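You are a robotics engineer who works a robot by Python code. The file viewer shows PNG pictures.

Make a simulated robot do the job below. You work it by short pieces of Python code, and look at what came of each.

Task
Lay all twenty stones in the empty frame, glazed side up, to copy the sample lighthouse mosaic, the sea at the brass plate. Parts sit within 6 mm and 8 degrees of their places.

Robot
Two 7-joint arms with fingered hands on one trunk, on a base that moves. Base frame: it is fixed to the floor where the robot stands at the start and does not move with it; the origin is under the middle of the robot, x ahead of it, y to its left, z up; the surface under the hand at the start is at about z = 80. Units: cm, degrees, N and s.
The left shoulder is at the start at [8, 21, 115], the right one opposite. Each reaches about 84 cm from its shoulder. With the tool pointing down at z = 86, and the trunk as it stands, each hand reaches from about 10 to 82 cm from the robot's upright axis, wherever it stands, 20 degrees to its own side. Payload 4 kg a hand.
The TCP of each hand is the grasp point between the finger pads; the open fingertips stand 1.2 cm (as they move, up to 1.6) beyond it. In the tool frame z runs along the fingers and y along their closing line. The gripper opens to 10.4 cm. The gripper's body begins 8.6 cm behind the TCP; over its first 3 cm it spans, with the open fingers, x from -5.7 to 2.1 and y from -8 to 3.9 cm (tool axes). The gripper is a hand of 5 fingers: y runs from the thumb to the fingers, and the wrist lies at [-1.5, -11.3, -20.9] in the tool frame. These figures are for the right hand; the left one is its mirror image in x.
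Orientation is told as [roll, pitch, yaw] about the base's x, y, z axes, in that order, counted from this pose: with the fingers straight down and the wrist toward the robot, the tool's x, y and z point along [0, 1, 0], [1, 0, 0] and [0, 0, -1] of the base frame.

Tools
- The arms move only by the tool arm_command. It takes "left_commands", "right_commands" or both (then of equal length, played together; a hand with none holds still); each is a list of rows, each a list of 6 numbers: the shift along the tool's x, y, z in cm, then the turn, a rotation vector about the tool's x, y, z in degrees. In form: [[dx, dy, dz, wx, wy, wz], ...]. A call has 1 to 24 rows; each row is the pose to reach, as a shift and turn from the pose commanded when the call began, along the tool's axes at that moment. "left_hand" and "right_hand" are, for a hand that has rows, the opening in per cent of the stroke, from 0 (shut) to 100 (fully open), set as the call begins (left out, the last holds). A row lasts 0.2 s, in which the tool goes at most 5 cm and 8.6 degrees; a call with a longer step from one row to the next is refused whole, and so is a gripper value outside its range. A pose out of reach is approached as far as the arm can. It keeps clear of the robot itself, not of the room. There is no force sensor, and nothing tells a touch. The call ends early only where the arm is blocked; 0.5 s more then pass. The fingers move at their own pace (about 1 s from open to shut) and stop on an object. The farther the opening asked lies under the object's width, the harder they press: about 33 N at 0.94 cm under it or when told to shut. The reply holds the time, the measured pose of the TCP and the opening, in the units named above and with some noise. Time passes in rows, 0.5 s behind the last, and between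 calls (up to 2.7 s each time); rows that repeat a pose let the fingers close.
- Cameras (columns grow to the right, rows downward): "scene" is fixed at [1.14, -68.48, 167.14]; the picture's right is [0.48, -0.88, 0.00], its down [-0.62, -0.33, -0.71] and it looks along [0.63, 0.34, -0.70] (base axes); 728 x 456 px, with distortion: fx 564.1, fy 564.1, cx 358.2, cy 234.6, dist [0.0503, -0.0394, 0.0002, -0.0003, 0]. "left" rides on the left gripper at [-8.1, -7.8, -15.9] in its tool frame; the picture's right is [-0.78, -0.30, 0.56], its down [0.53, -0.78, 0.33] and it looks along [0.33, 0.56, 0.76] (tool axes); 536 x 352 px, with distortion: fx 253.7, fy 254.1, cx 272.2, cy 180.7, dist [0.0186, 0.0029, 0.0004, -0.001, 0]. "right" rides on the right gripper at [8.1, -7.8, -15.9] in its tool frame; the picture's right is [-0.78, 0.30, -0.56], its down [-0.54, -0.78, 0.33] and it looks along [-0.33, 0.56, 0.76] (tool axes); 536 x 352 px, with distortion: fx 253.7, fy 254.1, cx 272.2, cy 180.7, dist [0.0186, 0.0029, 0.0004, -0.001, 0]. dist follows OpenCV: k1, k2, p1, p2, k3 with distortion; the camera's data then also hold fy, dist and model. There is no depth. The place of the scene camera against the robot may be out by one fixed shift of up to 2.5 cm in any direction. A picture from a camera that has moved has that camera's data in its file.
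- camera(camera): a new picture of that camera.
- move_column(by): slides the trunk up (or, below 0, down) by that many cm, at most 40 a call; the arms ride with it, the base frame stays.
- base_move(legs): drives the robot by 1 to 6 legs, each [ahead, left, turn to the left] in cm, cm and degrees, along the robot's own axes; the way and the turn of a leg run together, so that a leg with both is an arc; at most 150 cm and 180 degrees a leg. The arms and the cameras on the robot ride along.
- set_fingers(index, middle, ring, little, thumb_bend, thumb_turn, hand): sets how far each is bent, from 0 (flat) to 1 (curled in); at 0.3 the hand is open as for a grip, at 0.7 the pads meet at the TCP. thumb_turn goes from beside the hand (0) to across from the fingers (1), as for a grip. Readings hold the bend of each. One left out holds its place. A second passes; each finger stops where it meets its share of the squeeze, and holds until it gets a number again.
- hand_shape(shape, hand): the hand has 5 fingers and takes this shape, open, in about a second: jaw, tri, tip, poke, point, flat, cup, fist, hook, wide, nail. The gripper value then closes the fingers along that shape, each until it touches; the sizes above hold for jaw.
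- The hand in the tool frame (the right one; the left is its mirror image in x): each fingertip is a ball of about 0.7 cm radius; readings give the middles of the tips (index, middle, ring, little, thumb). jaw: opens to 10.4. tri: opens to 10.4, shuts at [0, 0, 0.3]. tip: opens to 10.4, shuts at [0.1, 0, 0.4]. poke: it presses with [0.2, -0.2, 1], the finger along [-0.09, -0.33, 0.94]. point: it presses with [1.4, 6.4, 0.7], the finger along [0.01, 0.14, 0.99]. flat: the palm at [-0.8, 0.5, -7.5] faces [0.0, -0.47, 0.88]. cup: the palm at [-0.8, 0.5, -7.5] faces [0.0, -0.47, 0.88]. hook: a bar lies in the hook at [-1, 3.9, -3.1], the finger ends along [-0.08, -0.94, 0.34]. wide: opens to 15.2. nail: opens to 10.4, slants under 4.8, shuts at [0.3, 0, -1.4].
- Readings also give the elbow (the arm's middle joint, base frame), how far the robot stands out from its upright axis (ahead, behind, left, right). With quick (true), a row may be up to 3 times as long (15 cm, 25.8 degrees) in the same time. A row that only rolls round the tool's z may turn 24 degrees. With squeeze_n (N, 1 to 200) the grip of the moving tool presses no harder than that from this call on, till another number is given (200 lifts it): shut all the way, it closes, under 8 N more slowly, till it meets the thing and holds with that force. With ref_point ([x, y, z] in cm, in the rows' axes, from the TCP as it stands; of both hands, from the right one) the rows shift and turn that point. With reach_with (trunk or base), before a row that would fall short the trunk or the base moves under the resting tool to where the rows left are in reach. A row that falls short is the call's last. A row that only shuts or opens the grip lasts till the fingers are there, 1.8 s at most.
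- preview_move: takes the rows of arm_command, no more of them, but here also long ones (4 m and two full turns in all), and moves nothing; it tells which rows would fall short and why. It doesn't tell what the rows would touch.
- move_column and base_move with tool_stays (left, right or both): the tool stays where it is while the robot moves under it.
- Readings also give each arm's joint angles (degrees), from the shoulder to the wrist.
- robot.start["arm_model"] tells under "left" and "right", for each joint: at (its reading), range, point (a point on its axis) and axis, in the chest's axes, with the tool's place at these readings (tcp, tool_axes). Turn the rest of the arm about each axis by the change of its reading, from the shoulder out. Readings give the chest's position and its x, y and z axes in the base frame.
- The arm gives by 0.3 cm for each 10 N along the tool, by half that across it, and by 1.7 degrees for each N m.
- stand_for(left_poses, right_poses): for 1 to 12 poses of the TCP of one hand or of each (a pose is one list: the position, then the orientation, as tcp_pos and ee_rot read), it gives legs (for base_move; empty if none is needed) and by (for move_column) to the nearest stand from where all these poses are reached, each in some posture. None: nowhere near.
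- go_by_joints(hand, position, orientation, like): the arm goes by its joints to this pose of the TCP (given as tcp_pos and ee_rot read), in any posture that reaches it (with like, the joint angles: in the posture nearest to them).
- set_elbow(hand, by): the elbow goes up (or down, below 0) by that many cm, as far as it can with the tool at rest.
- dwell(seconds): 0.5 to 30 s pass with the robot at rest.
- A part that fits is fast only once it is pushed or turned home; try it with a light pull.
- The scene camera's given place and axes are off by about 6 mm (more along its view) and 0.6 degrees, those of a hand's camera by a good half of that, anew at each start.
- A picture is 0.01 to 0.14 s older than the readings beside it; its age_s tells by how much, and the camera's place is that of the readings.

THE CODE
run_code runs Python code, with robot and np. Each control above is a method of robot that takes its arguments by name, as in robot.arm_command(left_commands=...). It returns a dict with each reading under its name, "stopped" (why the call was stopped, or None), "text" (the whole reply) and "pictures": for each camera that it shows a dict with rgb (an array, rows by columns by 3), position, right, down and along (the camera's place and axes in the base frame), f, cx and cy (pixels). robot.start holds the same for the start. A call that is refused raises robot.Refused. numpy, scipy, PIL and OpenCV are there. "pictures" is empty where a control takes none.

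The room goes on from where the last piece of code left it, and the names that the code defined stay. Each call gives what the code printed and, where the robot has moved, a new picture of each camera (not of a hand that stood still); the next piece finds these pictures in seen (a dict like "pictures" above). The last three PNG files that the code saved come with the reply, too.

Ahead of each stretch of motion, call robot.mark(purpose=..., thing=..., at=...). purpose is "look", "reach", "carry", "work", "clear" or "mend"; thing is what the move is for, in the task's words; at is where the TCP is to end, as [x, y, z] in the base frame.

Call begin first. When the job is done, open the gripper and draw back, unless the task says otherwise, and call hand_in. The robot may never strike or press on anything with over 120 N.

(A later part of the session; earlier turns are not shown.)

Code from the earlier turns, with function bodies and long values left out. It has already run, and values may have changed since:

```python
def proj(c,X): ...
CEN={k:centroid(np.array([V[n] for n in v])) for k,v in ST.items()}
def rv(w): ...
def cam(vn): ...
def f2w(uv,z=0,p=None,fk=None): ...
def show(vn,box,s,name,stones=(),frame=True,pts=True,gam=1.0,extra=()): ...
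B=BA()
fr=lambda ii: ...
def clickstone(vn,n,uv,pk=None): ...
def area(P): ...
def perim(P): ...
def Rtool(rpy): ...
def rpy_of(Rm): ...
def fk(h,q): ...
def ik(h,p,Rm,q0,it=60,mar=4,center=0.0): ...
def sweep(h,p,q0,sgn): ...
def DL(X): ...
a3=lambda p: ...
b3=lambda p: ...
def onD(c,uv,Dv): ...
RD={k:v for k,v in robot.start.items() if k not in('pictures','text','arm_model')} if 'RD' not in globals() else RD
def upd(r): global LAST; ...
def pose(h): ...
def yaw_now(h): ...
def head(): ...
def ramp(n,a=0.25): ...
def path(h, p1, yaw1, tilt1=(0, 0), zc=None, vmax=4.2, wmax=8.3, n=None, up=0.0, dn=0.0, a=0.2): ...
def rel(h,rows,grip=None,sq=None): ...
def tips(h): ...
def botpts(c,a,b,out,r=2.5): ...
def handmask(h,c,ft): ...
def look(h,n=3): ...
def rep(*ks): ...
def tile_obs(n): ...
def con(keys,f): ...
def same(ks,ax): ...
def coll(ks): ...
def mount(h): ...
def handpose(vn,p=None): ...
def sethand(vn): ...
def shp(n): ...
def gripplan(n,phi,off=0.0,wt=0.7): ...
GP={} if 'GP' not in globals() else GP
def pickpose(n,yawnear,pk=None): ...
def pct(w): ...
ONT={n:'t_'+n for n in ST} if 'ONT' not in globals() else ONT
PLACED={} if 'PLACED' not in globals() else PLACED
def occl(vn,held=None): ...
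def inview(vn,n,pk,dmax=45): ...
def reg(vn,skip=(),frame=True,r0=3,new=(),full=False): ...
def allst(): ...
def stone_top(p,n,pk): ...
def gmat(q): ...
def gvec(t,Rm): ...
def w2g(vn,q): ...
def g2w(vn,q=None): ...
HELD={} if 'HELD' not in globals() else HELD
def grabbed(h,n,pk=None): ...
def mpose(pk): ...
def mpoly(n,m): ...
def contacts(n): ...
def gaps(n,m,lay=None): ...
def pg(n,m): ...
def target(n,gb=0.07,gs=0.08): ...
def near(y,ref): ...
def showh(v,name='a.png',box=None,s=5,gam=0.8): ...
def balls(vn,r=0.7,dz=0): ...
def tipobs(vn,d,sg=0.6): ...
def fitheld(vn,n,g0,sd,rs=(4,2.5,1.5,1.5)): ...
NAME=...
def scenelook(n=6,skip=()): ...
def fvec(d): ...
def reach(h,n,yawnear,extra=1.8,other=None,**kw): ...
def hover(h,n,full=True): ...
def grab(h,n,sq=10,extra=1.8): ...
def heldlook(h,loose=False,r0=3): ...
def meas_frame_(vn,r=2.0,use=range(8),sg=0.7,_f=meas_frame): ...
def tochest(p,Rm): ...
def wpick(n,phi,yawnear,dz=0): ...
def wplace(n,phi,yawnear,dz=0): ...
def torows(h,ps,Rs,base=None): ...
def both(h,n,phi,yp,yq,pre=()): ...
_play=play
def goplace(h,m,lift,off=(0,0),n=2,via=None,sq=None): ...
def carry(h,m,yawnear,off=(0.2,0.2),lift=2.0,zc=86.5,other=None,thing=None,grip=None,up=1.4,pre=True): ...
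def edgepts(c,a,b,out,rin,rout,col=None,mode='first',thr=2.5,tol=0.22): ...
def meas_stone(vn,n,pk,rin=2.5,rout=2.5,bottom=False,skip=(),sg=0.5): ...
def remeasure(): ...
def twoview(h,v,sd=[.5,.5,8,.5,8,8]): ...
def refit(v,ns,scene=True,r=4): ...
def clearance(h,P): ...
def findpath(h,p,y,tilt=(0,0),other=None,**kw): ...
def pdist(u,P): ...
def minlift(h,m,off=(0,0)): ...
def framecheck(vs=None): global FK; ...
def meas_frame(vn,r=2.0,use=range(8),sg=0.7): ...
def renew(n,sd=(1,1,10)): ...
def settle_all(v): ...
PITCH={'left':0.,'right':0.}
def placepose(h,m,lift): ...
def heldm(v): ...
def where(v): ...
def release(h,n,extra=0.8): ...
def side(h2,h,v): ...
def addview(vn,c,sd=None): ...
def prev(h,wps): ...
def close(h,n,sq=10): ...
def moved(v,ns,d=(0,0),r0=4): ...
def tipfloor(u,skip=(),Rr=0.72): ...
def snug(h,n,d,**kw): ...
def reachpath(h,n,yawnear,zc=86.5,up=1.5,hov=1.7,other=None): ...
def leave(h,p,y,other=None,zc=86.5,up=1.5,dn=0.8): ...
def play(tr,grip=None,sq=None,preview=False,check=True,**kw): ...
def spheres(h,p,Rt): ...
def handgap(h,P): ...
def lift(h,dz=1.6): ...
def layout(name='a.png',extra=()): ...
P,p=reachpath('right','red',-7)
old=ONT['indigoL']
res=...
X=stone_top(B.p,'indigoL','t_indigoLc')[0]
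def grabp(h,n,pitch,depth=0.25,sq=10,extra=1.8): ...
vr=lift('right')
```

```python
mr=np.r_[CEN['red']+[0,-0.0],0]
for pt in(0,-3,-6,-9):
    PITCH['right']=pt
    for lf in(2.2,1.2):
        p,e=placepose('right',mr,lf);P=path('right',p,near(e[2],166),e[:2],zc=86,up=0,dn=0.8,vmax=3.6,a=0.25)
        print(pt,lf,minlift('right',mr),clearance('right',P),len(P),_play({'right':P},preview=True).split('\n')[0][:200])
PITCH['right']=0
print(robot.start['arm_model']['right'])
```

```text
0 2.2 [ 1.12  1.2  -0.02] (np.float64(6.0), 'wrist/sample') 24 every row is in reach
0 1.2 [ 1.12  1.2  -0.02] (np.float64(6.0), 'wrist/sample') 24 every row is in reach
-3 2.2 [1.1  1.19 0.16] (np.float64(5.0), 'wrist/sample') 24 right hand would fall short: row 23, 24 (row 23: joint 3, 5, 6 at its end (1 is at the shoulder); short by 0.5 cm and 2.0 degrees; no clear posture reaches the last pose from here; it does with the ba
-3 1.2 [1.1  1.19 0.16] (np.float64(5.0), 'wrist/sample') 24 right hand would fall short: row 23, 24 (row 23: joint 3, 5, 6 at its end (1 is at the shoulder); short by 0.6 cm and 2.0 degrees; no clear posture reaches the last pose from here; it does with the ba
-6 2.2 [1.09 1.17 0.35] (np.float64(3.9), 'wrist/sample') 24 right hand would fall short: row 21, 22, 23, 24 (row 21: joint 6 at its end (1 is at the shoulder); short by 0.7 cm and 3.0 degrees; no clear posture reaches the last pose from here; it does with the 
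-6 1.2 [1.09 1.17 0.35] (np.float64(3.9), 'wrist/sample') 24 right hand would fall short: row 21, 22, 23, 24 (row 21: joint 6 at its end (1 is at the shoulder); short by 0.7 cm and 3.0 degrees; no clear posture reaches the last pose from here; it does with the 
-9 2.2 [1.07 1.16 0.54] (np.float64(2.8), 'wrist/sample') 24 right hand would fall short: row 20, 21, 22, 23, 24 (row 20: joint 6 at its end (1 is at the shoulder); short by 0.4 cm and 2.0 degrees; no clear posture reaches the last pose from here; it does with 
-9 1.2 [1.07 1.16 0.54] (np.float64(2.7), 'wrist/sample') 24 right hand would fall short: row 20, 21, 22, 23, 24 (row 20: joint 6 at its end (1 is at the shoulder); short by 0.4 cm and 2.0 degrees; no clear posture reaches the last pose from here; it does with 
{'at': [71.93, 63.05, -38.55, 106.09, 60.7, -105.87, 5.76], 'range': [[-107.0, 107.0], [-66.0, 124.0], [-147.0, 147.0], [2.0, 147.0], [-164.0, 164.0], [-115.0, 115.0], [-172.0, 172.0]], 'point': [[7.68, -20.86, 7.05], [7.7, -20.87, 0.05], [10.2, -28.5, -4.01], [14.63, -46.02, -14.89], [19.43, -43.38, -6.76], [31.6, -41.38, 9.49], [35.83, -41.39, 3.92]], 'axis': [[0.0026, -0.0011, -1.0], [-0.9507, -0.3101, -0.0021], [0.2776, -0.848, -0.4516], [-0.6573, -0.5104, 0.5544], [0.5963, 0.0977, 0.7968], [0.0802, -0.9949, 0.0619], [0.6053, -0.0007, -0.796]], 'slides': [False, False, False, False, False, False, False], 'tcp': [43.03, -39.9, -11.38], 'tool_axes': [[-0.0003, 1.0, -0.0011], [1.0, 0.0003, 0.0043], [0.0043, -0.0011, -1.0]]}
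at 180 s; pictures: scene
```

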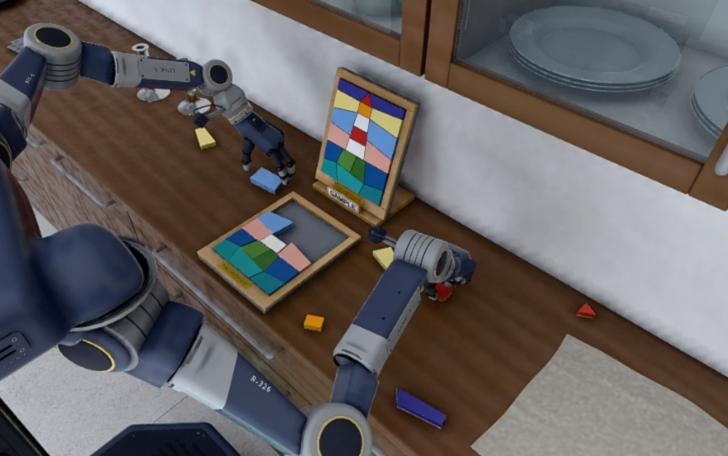

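```python
def gap2(h,P,x):
    o='right' if h=='left' else 'left';So=spheres(o,x[:3],Rtool(x[3:]))
    return min((round(float(np.linalg.norm(a-b)-r-s),1),k,i,j) for k,x_ in enumerate(P) for i,(a,r) in enumerate(spheres(h,x_[:3],Rtool(x_[3:]))) for j,(b,s) in enumerate(So))
def dl(D,L,z):return f2w((9-L,11+D),z)
b=wplace('blueR',180,77);print(b)
PL=path('left',b[:3]+[0,0,1.5],b[3],(0,4),zc=86,up=1.5,dn=0.8,vmax=3.6,a=0.25);PL=np.r_[PL,[np.r_[b[:3],0,4,b[3]]]];print(len(PL),clearance('left',PL))
for D_,L_,y_ in[(10,-27,80),(10,-29,60),(10,-29,45),(9,-26,90),(11,-30,30)]:
    x=np.r_[dl(D_,L_,86),0,-2.8,y_];P=path('right',x[:3],y_,(0,-2.8),zc=86)
    print(D_,L_,y_,gap2('left',PL,x),len(P),_play({'right':P},preview=True).split('\n')[0][:120])
```

```text
[ 68.10487334 -21.67709741  83.3         80.03875703]
31 (np.float64(2.6), 'wrist/sample')
10 -27 80 (8.7, 30, 0, 3) 13 every row is in reach
10 -29 60 (10.3, 30, 0, 3) 10 every row is in reach
10 -29 45 (8.3, 30, 0, 2) 8 every row is in reach
9 -26 90 (7.4, 30, 0, 3) 14 every row is in reach
11 -30 30 (6.2, 30, 0, 2) 6 every row is in reach
at 180 s; pictures: scene
```

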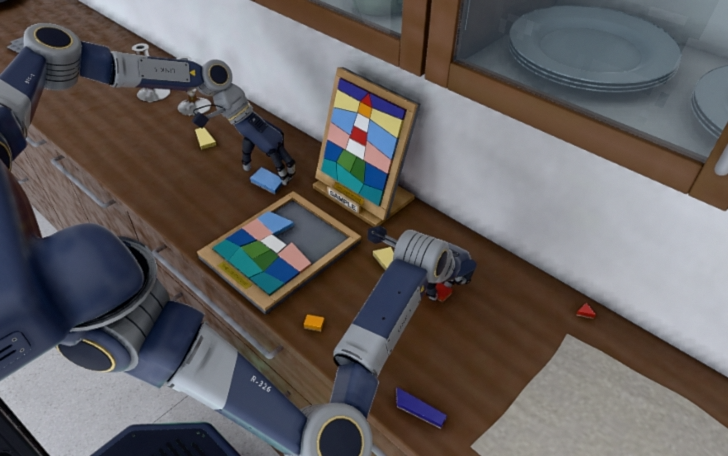

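```python
DEPTH=0.3
v=hover('left','blueR',full=False)
v=grab('left','blueR')
assert RD['left_grip_width']>GP['blueR']['w']-1.0
v=lift('left')
showh(v)
m=target('blueR',gb=0.06,gs=0.08)
PITCH['left']=4.;print(minlift('left',m))
p,e=placepose('left',m+[-.3,.45,0],2.1);P=findpath('left',p,near(e[2],77),e[:2],zc=86,up=0,dn=0.8,vmax=3.6,a=0.25);print(len(P),P[::3].round(1))
```

```text
L_94 stones ['blueR', 'pinkL', 'blueL'] res (0.16354654579781805, 598) v [ 0.03 -0.07 -0.1  -0.05 -0.01  0.02]
hand by picture [82.89 -0.3  83.1 ] [  0.01  -0.2  -84.91] minus reading [-0.05 -0.09  0.01] [-0.   -0.01 -0.01]
to go [-0.06 -0.03 -1.63] -0.3
left at [82.83 -0.19 81.56] [ -0.1  -0.2 -85.5] err [-0.01  0.12  0.12] [-0.21  0.08 -0.33] w 9.13 rows 2
width 6.69 of 7.35 [[-0.8, 4.35, 0.39], [0.95, 4.22, 0.46], [0.01, -4.09, 0.22]]
L_95 stones ['blueL'] res (0.19866371891576118, 264) v [ 0.   -0.03 -0.03  0.02  0.04  0.06]
held blueR [  0.23   0.02 175.95  -0.17   0.07   0.33] change [-0.02  0.03  0.13 -0.02  0.07  0.16] sd [0.01 0.01 0.15 0.02 0.16 0.17] [  0.22 166.  ]
hand by picture [82.83 -0.16 81.58] [ -0.    -0.18 -85.46] minus reading [-0.01  0.03  0.03] [ 0.03 -0.1   0.04]
tip centres under top [0.22 0.29 0.08]
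width 6.68 [[-0.8, 4.35, 0.39], [0.95, 4.22, 0.46], [0.01, -4.09, 0.22]]
held blueR [  0.21   0.09 176.5   -0.19  -1.86   0.96] change [-0.02  0.07  0.55 -0.02 -1.93  0.62] sd [0.02 0.01 0.17 0.03 0.22 0.27] [  0.22 164.  ]
L_96 stones ['pinkL', 'blueL'] res (0.1508056537791456, 413) v [-0.02 -0.07  0.03  0.03  0.07  0.07]
hand by picture [82.77 -0.26 83.11] [ -0.13  -0.12 -85.46] minus reading [ 0.   -0.    0.04] [0.08 0.04 0.04]
blueR off [ 0.05 -0.39 -0.12] B:pinkR(0.06,0.07) R:rim(0.09,0.08)
[0.34 0.35 0.4 ]
path variant 1 -5 clearance (np.float64(7.2), 'wrist/sample')
24 [[ 81.5  -1.   84.3  -0.    0.  266.3]
 [ 77.9  -3.2  85.9   0.2   0.4 241.7]
 [ 74.6  -5.5  86.    0.5   0.8 217. ]
 [ 72.   -8.   86.    0.7   1.2 192.3]
 [ 70.1 -10.7  86.    1.    1.6 167.7]
 [ 68.9 -13.5  86.    1.2   2.  143. ]
 [ 68.4 -16.5  86.    1.5   2.4 118.3]
 [ 68.3 -19.6  85.7   1.7   2.8  93.7]]
at 184 s; pictures: scene, left, a.png
```

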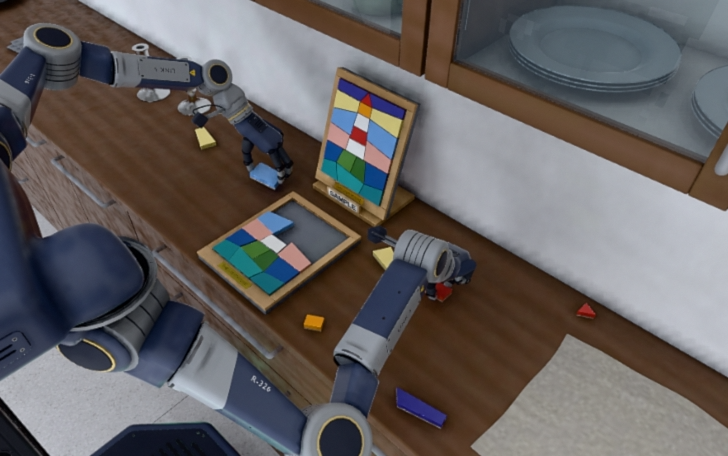

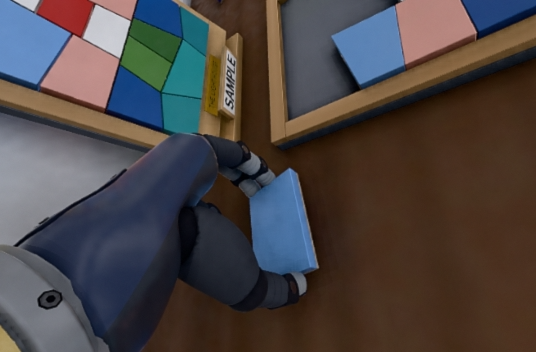

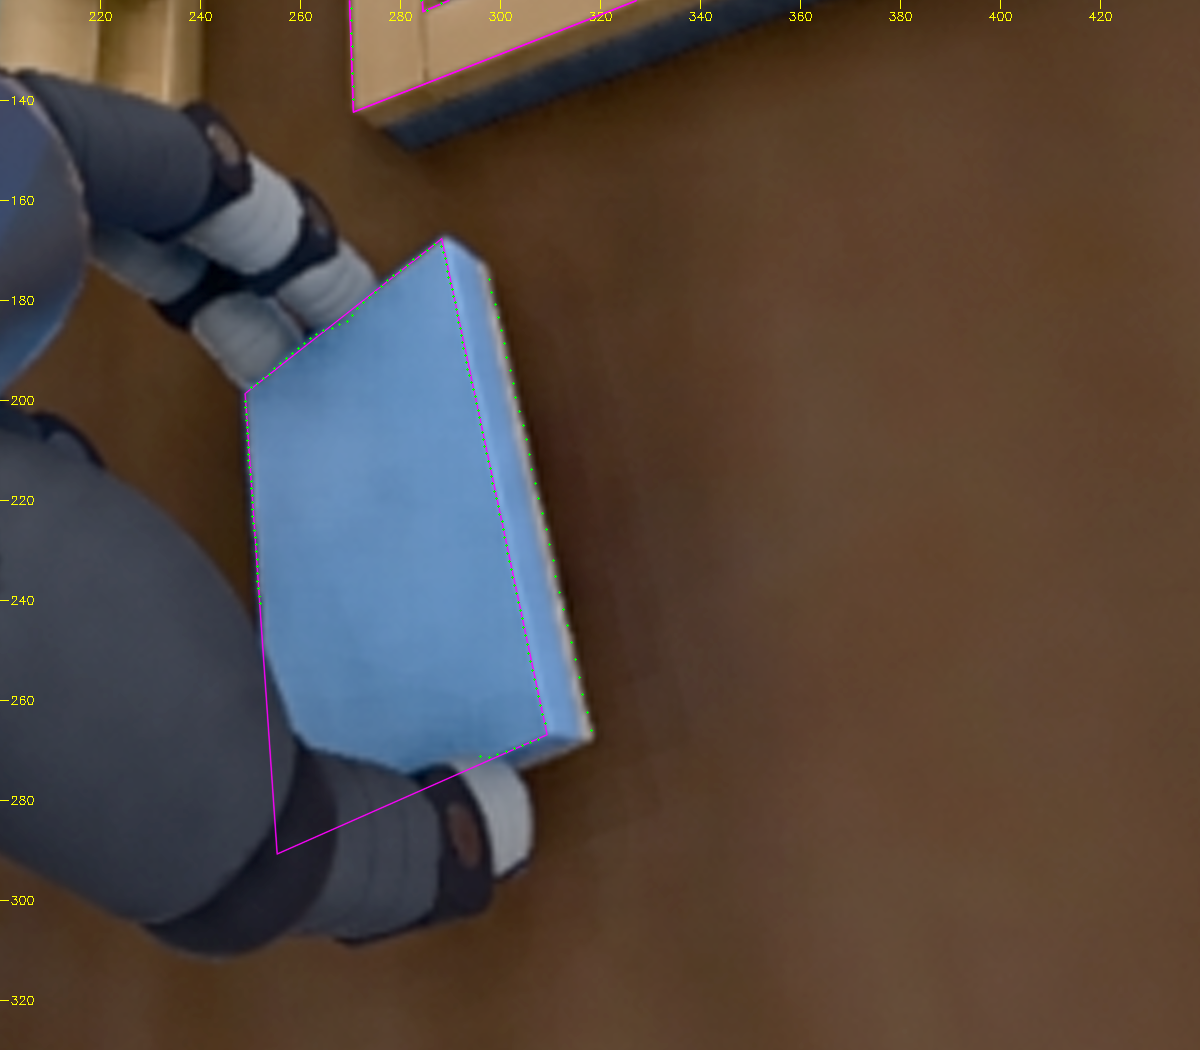

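```python
v=heldlook('left')
x=dl(10,-28,85.5);PR=path('right',x,60,(0,-2.8),zc=85.5,n=14);PR=np.r_[PR,np.repeat(PR[-1:],24-len(PR),0)]
m=target('blueR',gb=0.08,gs=0.08)
assert abs(HELD['left'][1][3]+0.19)<0.08
v=carry('left',m,77,off=(-0.3,0.45),lift=2.1,zc=85.4,up=0,pre=False,other={'right':PR})
showh(v)
```

```text
held blueR [  0.21   0.09 176.5   -0.19  -1.86   0.96] change [ 0.    0.   -0.01 -0.02 -1.93  0.62] sd [0.02 0.01 0.17 0.03 0.22 0.27] [  0.23 164.  ]
L_97 stones ['pinkL', 'blueL'] res (0.15377663626373578, 413) v [-0.02 -0.07  0.03  0.02  0.07  0.07]
hand by picture [82.77 -0.26 83.11] [ -0.13  -0.12 -85.46] minus reading [-0.  0. -0.] [0. 0. 0.]
blueR off [ 0.05 -0.37 -0.12] B:pinkR(0.08,0.09) R:rim(0.09,0.08)
path variant 1 -5 clearance (np.float64(7.0), 'wrist/sample')
left at [ 68.34 -21.56  84.46] [ 1.8  2.5 79.2] err [ 0.02 -0.06 -0.19] [ 0.52 -0.16  0.13] w 6.98 rows 24
right at [ 69.23 -45.35  85.56] [ 0.2 -2.8 59.9] err [0.11 0.04 0.06] [ 0.1   0.17 -0.09] w 2.2 rows 24
held blueR [  0.17   0.03 175.95  -0.2   -1.73   1.03] change [-0.05 -0.06 -0.55 -0.03 -1.8   0.7 ] sd [0.02 0.01 0.21 0.03 0.26 0.35] [  0.32 144.  ]
L_98 stones ['tealR', 'blueL'] res (0.10908833219657751, 338) v [ 0.09  0.07 -0.09  0.04  0.11  0.06]
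hand by picture [ 68.35 -21.56  84.53] [ 1.6   2.59 79.19] minus reading [ 0.01 -0.    0.07] [-0.12 -0.18 -0.  ]
blueR off [-0.15  0.17 -0.42] B:pinkR(0.59,0.56) R:rim(0.32,0.28)
  underside corners over floor [1.49 1.94 1.97 1.49] tips over their floor [np.float64(1.62), np.float64(1.67), np.float64(1.55)]
at 190 s; pictures: scene, right, left, a.png
```

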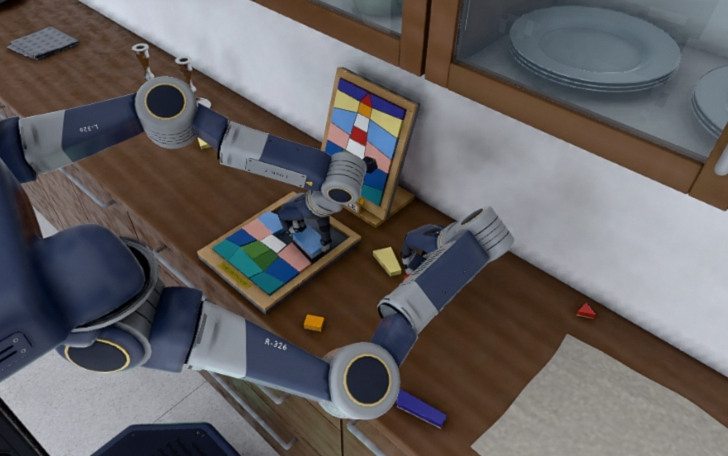

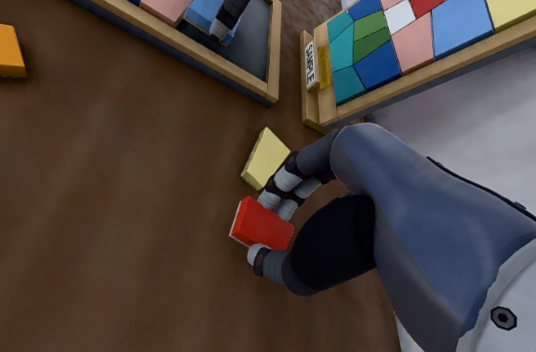

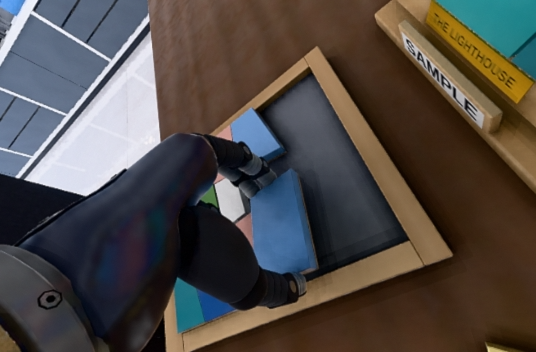

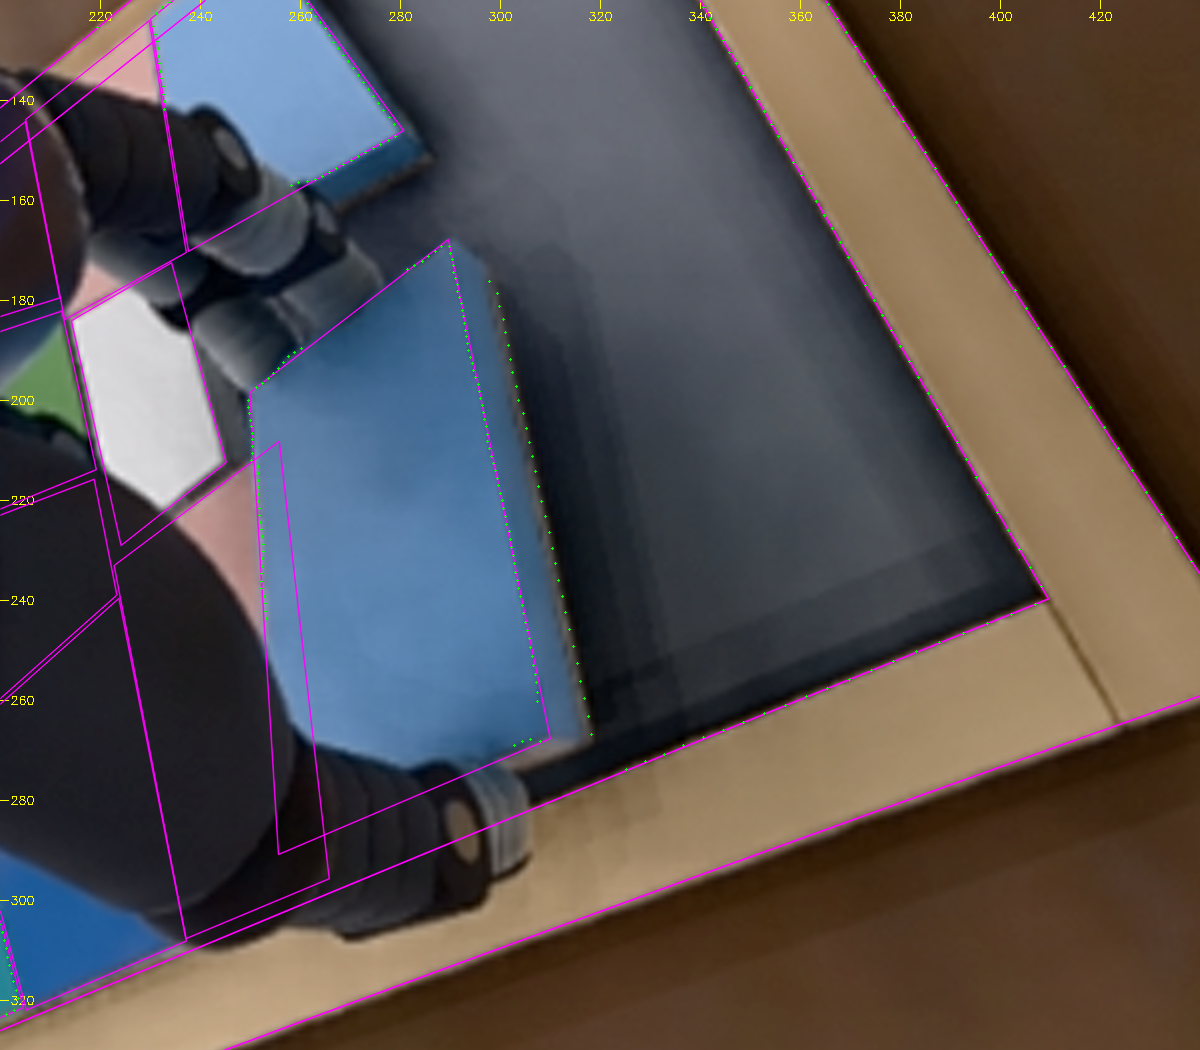

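```python
PITCH['left']=3.3;print(minlift('left',m))
v=goplace('left',m,0.5,off=(0.0,0.02),via=[((-0.22,0.38),1.1),((-0.15,0.28),0.56)],sq=6)
showh(v)
```

```text
[0.29 0.24 0.4 ]
left at [ 67.8  -21.68  83.07] [ 1.9  2.3 79.5] err [ 0.   -0.02  0.01] [ 0.    0.17 -0.1 ] w 6.84 rows 3
held blueR [  0.23  -0.   176.96  -0.22  -1.89   1.37] change [ 0.06 -0.04  1.01 -0.04 -1.97  1.04] sd [0.02 0.01 0.18 0.03 0.23 0.28] [  0.23 144.  ]
L_99 stones ['blueL'] res (0.10705807016082167, 286) v [ 0.04  0.09 -0.05  0.07  0.06  0.04]
hand by picture [ 67.83 -21.76  83.08] [ 1.78  2.38 79.51] minus reading [ 0.03 -0.08  0.01] [-0.1  -0.1   0.02]
blueR off [ 0.11 -0.25  0.92] B:pinkR(0.15,0.30) R:rim(-0.01,0.06)
  underside corners over floor [0.01 0.47 0.5  0.  ] tips over their floor [np.float64(0.17), np.float64(0.23), np.float64(-0.02)]
at 191 s; pictures: scene, left, a.png
```

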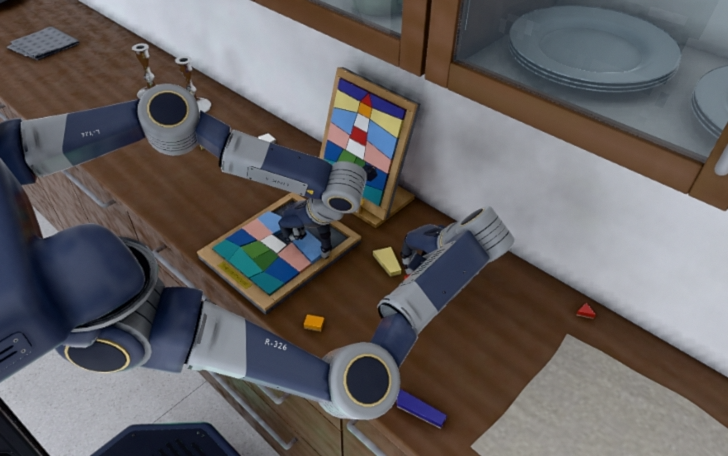

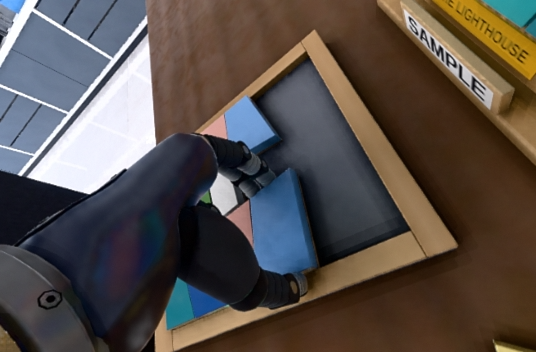

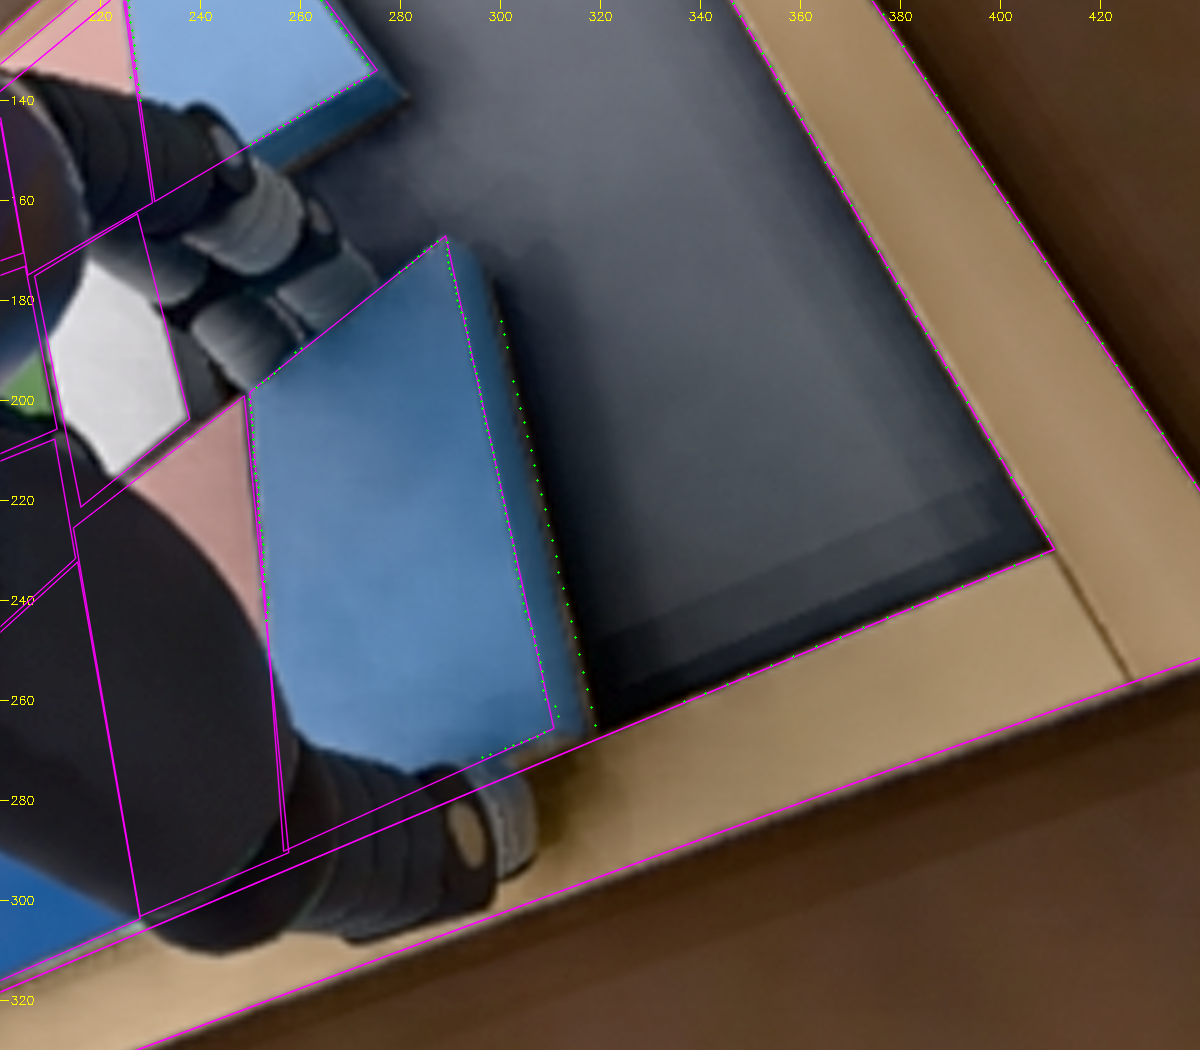

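```python
v=release('left','blueR',extra=0.6)
vs=refit(v,['blueR'])
showh(v)
```

```text
L_100 stones ['blueL', 'blueR'] res (0.13010382494157127, 432) v [ 0.03  0.08 -0.05  0.03  0.06  0.05]
hand by picture [ 67.81 -21.75  83.11] [ 1.79  2.44 79.53] minus reading [ 0.03 -0.08  0.02] [-0.16 -0.08  0.04]
blueR off [ 0.05 -0.33  0.33] B:pinkR(0.09,0.16) R:rim(0.08,0.10)
blueR off [ 0.05 -0.33  0.34] B:pinkR(0.09,0.16) R:rim(0.07,0.10)
at 192 s; pictures: scene, left, a.png
```

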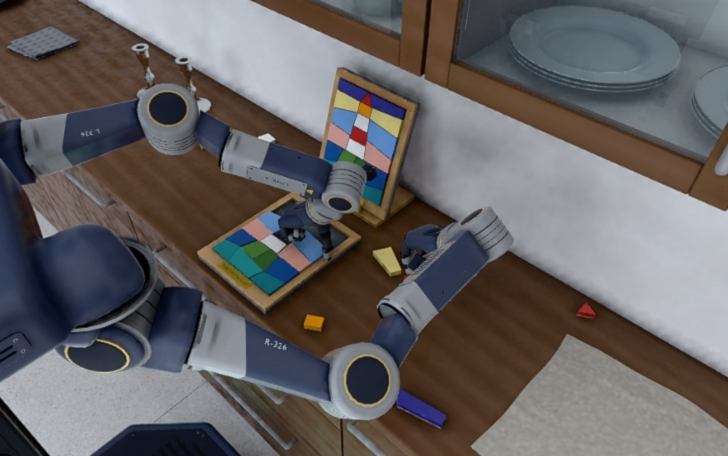

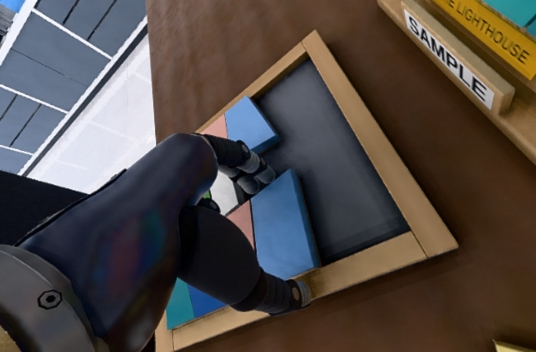

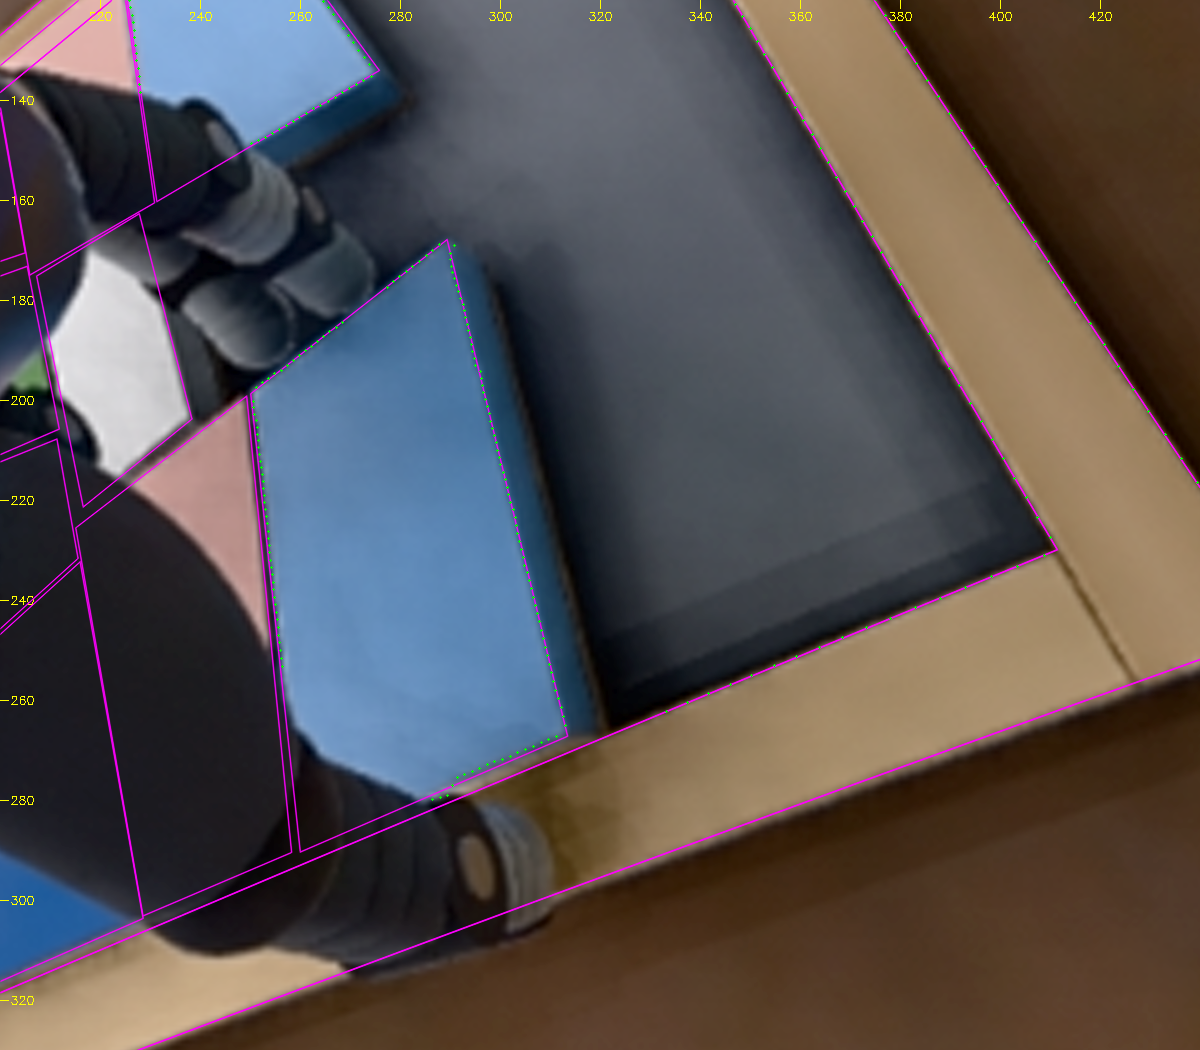

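```python
for phi,yp,yq in[(90,-21,-14),(180,69,76),(270,159,166),(0,249,256)]:
    both('left','white1',phi,yp,yq)
    a=wpick('white1',phi,yp);b=wplace('white1',phi,yq);print('   clearance',clearance('left',np.array([np.r_[a[:3],0,0,a[3]]])),clearance('left',np.array([np.r_[b[:3],0,0,b[3]]])))
GP['white1']=gripplan('white1',90)
try:
    P,p=reachpath('left','white1',-21);print(len(P),handgap('left',P))
except Exception as e:print(e)
print(RD['left_joint angles'])
```

```text
white1 90 [ 96.   9.  81. -22.] [ 71. -16.  83. -14.] rows->wp [0, 0, 1, 2, 3, 4] left hand would fall short: row 2, 3, 4 (row 2: joint 7 at its end (1 is at the shoulder); short by 0.7 cm and 2.0 degrees; another posture of the arm reaches the last pose; with reach_with the robot looks for a place from which the rows are in reach)
   clearance (np.float64(2.5), 'fingers/wall') (np.float64(9.8), 'fingers/sample')
white1 180 [96.  9. 81. 66.] [ 71. -16.  83.  73.] rows->wp [0, 1, 2, 3, 4] every row is in reach
   clearance (np.float64(-1.0), 'camera/wall') (np.float64(9.0), 'camera/sample')
white1 270 [ 96.   9.  81. 158.] [ 71. -16.  83. 166.] rows->wp [0, 0, 1, 2, 3, 4] left hand would fall short: row 1, 2, 3, 4, 5, 6 (row 1: joint 4 at its end (1 is at the shoulder); short by 6.2 cm and 12.0 degrees; no clear posture reaches the last pose from here; it does with the base 10.0 cm ahead and 0.0 to the left; it does with the tool turned by [-4.0, -15.0, 0.0] degrees about the base axes; with reach_with the robot looks for a place from which the rows are in reach)
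   clearance (np.float64(-8.2), 'wrist/wall') (np.float64(4.3), 'wrist/sample')
white1 0 [ 96.   9.  81. 251.] [ 71. -16.  83. 258.] rows->wp [0, 0, 0, 1, 2, 3, 4] left hand would fall short: row 1, 2, 3, 4, 5, 6 (row 1: joint 4, 6 at its end (1 is at the shoulder); short by 6.6 cm and 28.0 degrees; another posture of the arm reaches the last pose; with reach_with the robot looks for a place from which the rows are in reach)
   clearance (np.float64(0.4), 'wrist/wall') (np.float64(11.8), 'palm/sample')
white1 finger edge spans [-1.8  1.5] thumb edge [-2.1  1.8] width 2.88 phi 90.0
(1, 0, 16, 'left hand would fall short: row 15, 16 (row 15: joint 7 at its end (1 is at the shoulder); short by 0.4 cm and 1.0 degrees; another posture of the arm reaches the last po')
(1.6, 0, 18, 'left hand would fall short: row 17, 18 (row 17: joint 7 at its end (1 is at the shoulder); short by 0.4 cm and 1.0 degrees; another posture of the arm reaches the last po')
(0.6, 0, 18, 'left hand would fall short: row 17, 18 (row 17: joint 7 at its end (1 is at the shoulder); short by 1.5 cm and 0.0 degrees; another posture of the arm reaches the last po')
(1, 4, 16, 'left hand would fall short: row 15, 16 (row 15: joint 7 at its end (1 is at the shoulder); short by 0.5 cm and 1.0 degrees; another posture of the arm reaches the last po')
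(1, -5, 16, 'left hand would fall short: row 15, 16 (row 15: joint 7 at its end (1 is at the shoulder); short by 0.4 cm and 1.0 degrees; another posture of the arm reaches the last po')
(1.6, 4, (np.float64(2.2), 'camera/sample'))
(0.6, 4, (np.float64(1.3), 'fingers/sample'))
(1.6, -5, 17, 'left hand would fall short: row 17 (row 17: joint 7 at its end (1 is at the shoulder); short by 1.4 cm and 2.0 degrees; another posture of the arm reaches the last pose; ')
(0.6, -5, 19, 'left hand would fall short: row 18, 19 (row 18: joint 7 at its end (1 is at the shoulder); short by 1.2 cm and 0.0 degrees; another posture of the arm reaches the last po')
(2.5, 0, 20, 'left hand would fall short: row 19, 20 (row 19: joint 7 at its end (1 is at the shoulder); short by 0.3 cm and 1.0 degrees; another posture of the arm reaches the last po')
(0.4, 0, 20, 'left hand would fall short: row 19, 20 (row 19: joint 7 at its end (1 is at the shoulder); short by 1.5 cm and 0.0 degrees; another posture of the arm reaches the last po')
(1, 8, (np.float64(0.4), 'palm/sample'))
(1, -10, 17, 'left hand would fall short: row 16, 17 (row 16: joint 7 at its end (1 is at the shoulder); short by 0.5 cm and 1.0 degrees; another posture of the arm reaches the last po')
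(1.6, -10, 17, 'left hand would fall short: row 17 (row 17: joint 7 at its end (1 is at the shoulder); short by 1.4 cm and 2.0 degrees; another posture of the arm reaches the last pose; ')
(0.6, -10, 20, 'left hand would fall short: row 19, 20 (row 19: joint 7 at its end (1 is at the shoulder); short by 1.2 cm and 0.0 degrees; another posture of the arm reaches the last po')
(2.5, -8, 19, 'left hand would fall short: row 19 (row 19: joint 7 at its end (1 is at the shoulder); short by 1.2 cm and 2.0 degrees; another posture of the arm reaches the last pose; ')
(0.4, -8, 21, 'left hand would fall short: row 20, 21 (row 20: joint 7 at its end (1 is at the shoulder); short by 1.5 cm and 0.0 degrees; another posture of the arm reaches the last po')
(1, -15, 18, 'left hand would fall short: row 17, 18 (row 17: joint 7 at its end (1 is at the shoulder); short by 0.5 cm and 1.0 degrees; another posture of the arm reaches the last po')
[-29.3, 88.0, -122.9, 28.3, -78.1, 103.5, -32.5]
at 192 s; pictures: scene
```

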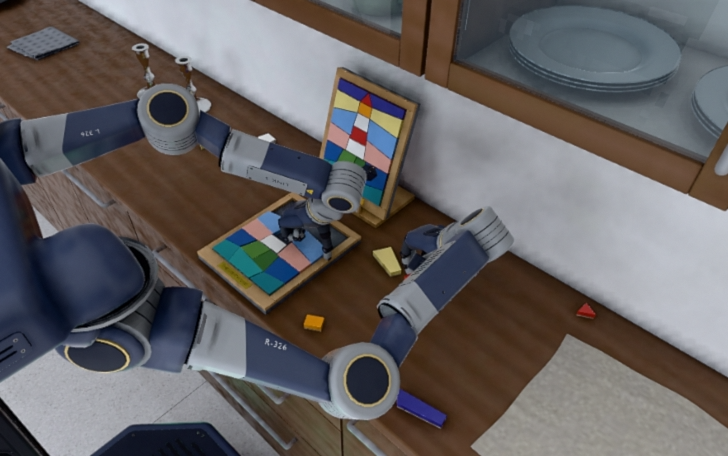

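```python
for dphi in(4,6):
    GP['white1']=gripplan('white1',90);GP['white1']['phi']+=dphi
    try:
        P,p=reachpath('left','white1',-21);print(len(P),handgap('left',P),P[-1].round(1))
        Q=np.r_[P,[P[-1]-[0,0,1.8,0,0,0]],[P[-1]+[0,0,1,0,0,0]]];print(_play({'left':Q},preview=True)[:300])
    except Exception as e:print(str(e)[:300])
```

```text
white1 finger edge spans [-1.8  1.5] thumb edge [-2.1  1.8] width 2.88 phi 90.0
path variant 1 0 clearance (np.float64(2.5), 'fingers/wall')
16 (9.4, 0, 0, 2) [ 96.1   9.3  83.2   0.    0.  -17.8]
every row is in reach
left fingertips at the last pose, as now bent (base frame): [[100.3, 7.0, 83.6], [101.0, 8.7, 83.6], [96.3, 11.9, 89.8], [96.5, 13.1, 90.5], [91.5, 10.7, 83.7]]
white1 finger edge spans [-1.8  1.5] thumb edge [-2.1  1.8] width 2.88 phi 90.0
path variant 1 0 clearance (np.float64(2.5), 'fingers/wall')
15 (9.5, 0, 0, 2) [ 96.1   9.3  83.2   0.    0.  -15.8]
every row is in reach
left fingertips at the last pose, as now bent (base frame): [[100.4, 7.2, 83.6], [101.0, 8.9, 83.6], [96.2, 11.9, 89.8], [96.4, 13.1, 90.5], [91.5, 10.5, 83.7]]
at 192 s; pictures: scene
```

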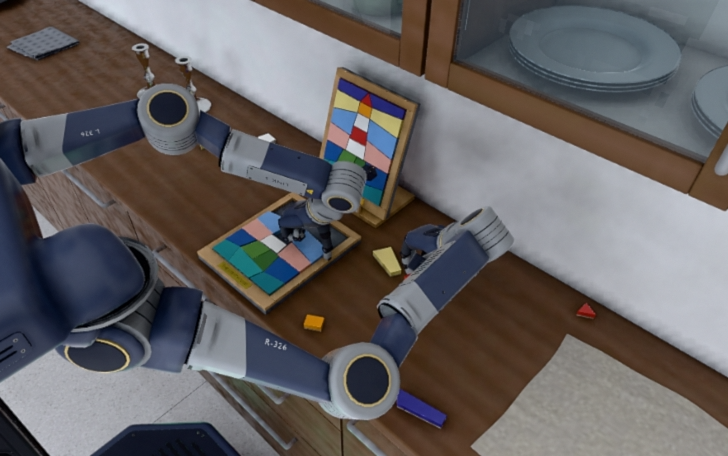

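```python
GP['white1']=gripplan('white1',90);GP['white1']['phi']+=5;DEPTH=0.24
v=reach('left','white1',-17)
print(RD['left_joint angles'])
showh(v)
```

```text
white1 finger edge spans [-1.8  1.5] thumb edge [-2.1  1.8] width 2.88 phi 90.0
path variant 1 0 clearance (np.float64(2.5), 'fingers/wall')
left at [96.04  9.22 83.01] [  0.    0.  -16.8] err [-0.08 -0.03 -0.22] [ 0.    0.   -0.02] w 8.02 rows 16
L_102 stones ['white1'] res (0.09809406609167855, 90) v [ 0.04 -0.03  0.08  0.04  0.05 -0.04]
full (0.13992239280168176, 53213)
hand by picture [95.97  9.17 83.14] [  0.13   0.06 -16.65] minus reading [-0.07 -0.05  0.13] [0.14 0.02 0.15]
to go [ 0.15  0.09 -1.61] -0.2
[35.4, 87.8, -112.4, 47.4, -84.1, 35.5, -167.2]
at 196 s; pictures: scene, left, a.png
```

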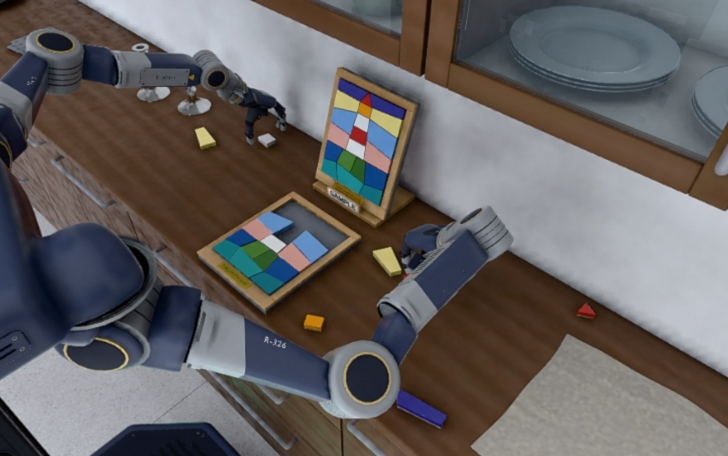

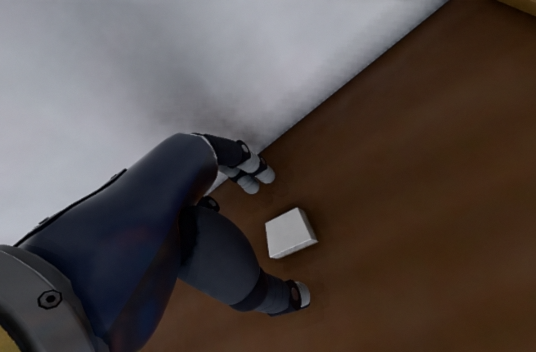

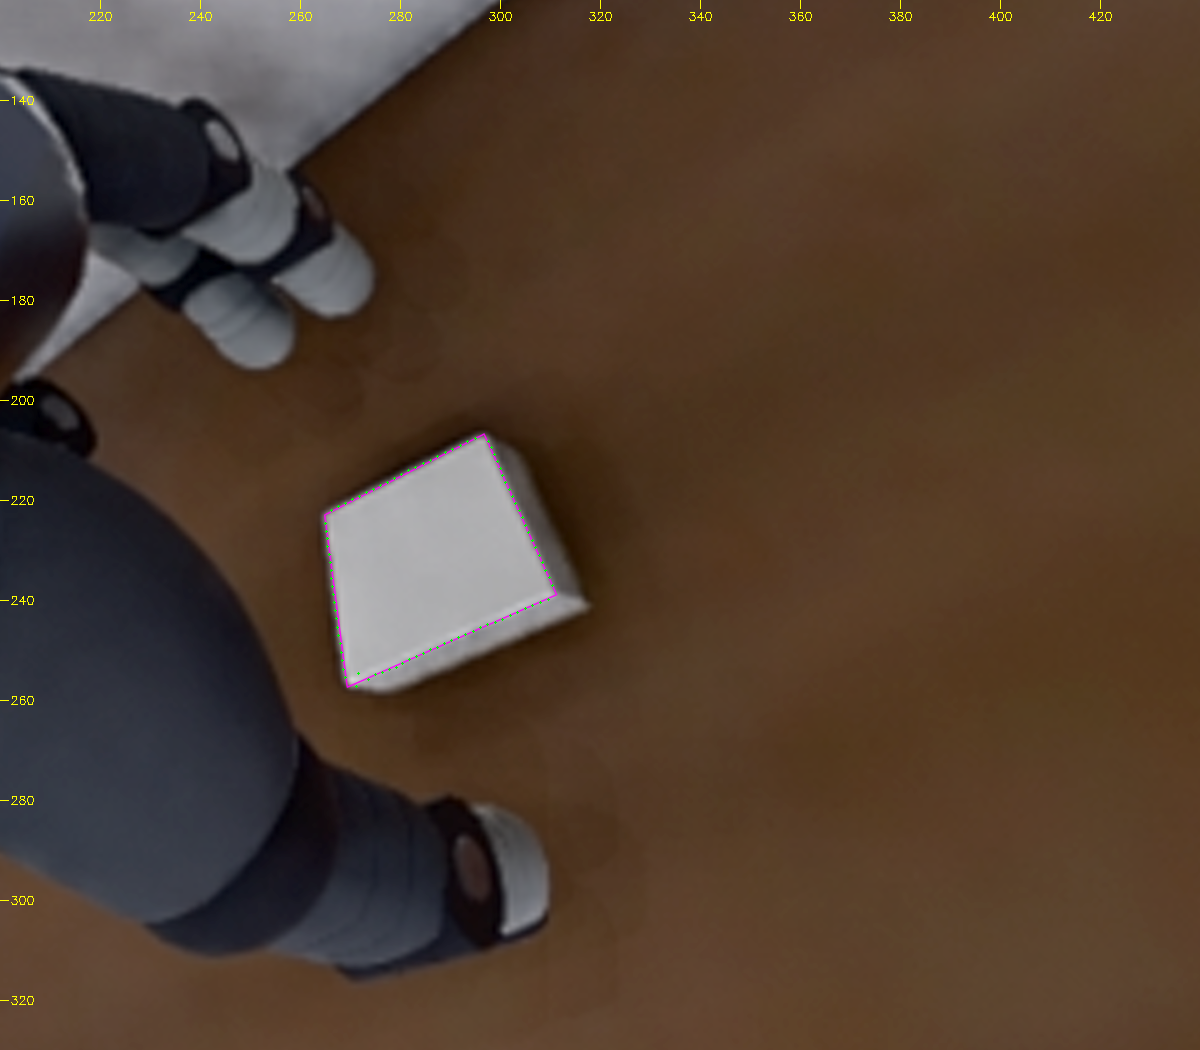

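```python
vs=framecheck()
ns=['pinkR','white2','blueR','blueL','pinkL']
for n in ns:
    B.add('tmp',B.p[PLACED[n]],[.5,.5,5])
    for r_ in(1.5,1.2):meas_stone(vs,n,'tmp',r_,1.2);B.solve(['tmp'],[(vs,n,'tmp')])
    B.obs.pop((vs,n,'tmp'));print(n,(mpose('tmp')-mpose(PLACED[n])).round(2))
vr=heldlook('right')
mr=target('red',gb=0.25,gs=0.15);PITCH['right']=0;print(minlift('right',mr))
for lf in(2.0,1.2):
    p,e=placepose('right',mr,lf);P=path('right',p,near(e[2],166),e[:2],zc=85.5,up=0,dn=0.8,vmax=3.6,a=0.25)
    print(lf,e.round(1),clearance('right',P),len(P),_play({'right':P},preview=True).split('\n')[0][:300])
```

```text
frame moved [-0.001  0.012 -0.023]
Traceback (most recent call last):
  File "code114", line 5, in <module>
    for r_ in(1.5,1.2):meas_stone(vs,n,'tmp',r_,1.2);B.solve(['tmp'],[(vs,n,'tmp')])
                                                     ~~~~~~~^^^^^^^^^^^^^^^^^^^^^^^^
KeyError: ('S_103', 'pinkR', 'tmp')
at 196 s; pictures: none, as the robot has not moved
```

```python
u=proj(cam(vs),f2w((9,11),82.6));show(vs,(u[0]-75,u[1]-55,u[0]+75,u[1]+55),8,'b.png',allst(),gam=.8)
vr=heldlook('right')
mr=target('red',gb=0.25,gs=0.15);PITCH['right']=0;print(minlift('right',mr))
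for lf in(2.0,1.2):
    p,e=placepose('right',mr,lf);P=path('right',p,near(e[2],166),e[:2],zc=85.5,up=0,dn=0.8,vmax=3.6,a=0.25)
    print(lf,e.round(1),clearance('right',P),len(P),_play({'right':P},preview=True).split('\n')[0][:300])
```

```text
held red [-0.23 -0.06 88.5  -0.1   0.92  2.98] change [-0.05 -0.12 -0.74 -0.01  0.92  0.18] sd [0.02 0.01 0.36 0.03 0.34 0.36] [ 0.32 90.  ]
R_104 stones ['yellowL', 'blueR'] res (0.1705584554710143, 307) v [-0.04 -0.01 -0.04  0.07  0.02  0.05]
hand by picture [ 69.13 -45.23  85.56] [ 0.22 -2.69 59.69] minus reading [-0.09 -0.11 -0.05] [ 0.    0.02 -0.2 ]
red off [-0.03  0.02  1.1 ] B:white2(0.25,0.25) R:pinkR(0.15,0.19) R:blueR(0.20,0.22) L:pinkL(0.20,0.21) L:blueL(0.15,0.20)
[ 1.17  1.09 -0.04]
2.0 [ -0.9  -3.  168.2] (np.float64(5.4), 'wrist/sample') 17 every row is in reach
1.2 [ -0.9  -3.  168.2] (np.float64(5.4), 'wrist/sample') 17 every row is in reach
at 196 s; pictures: scene, b.png
```

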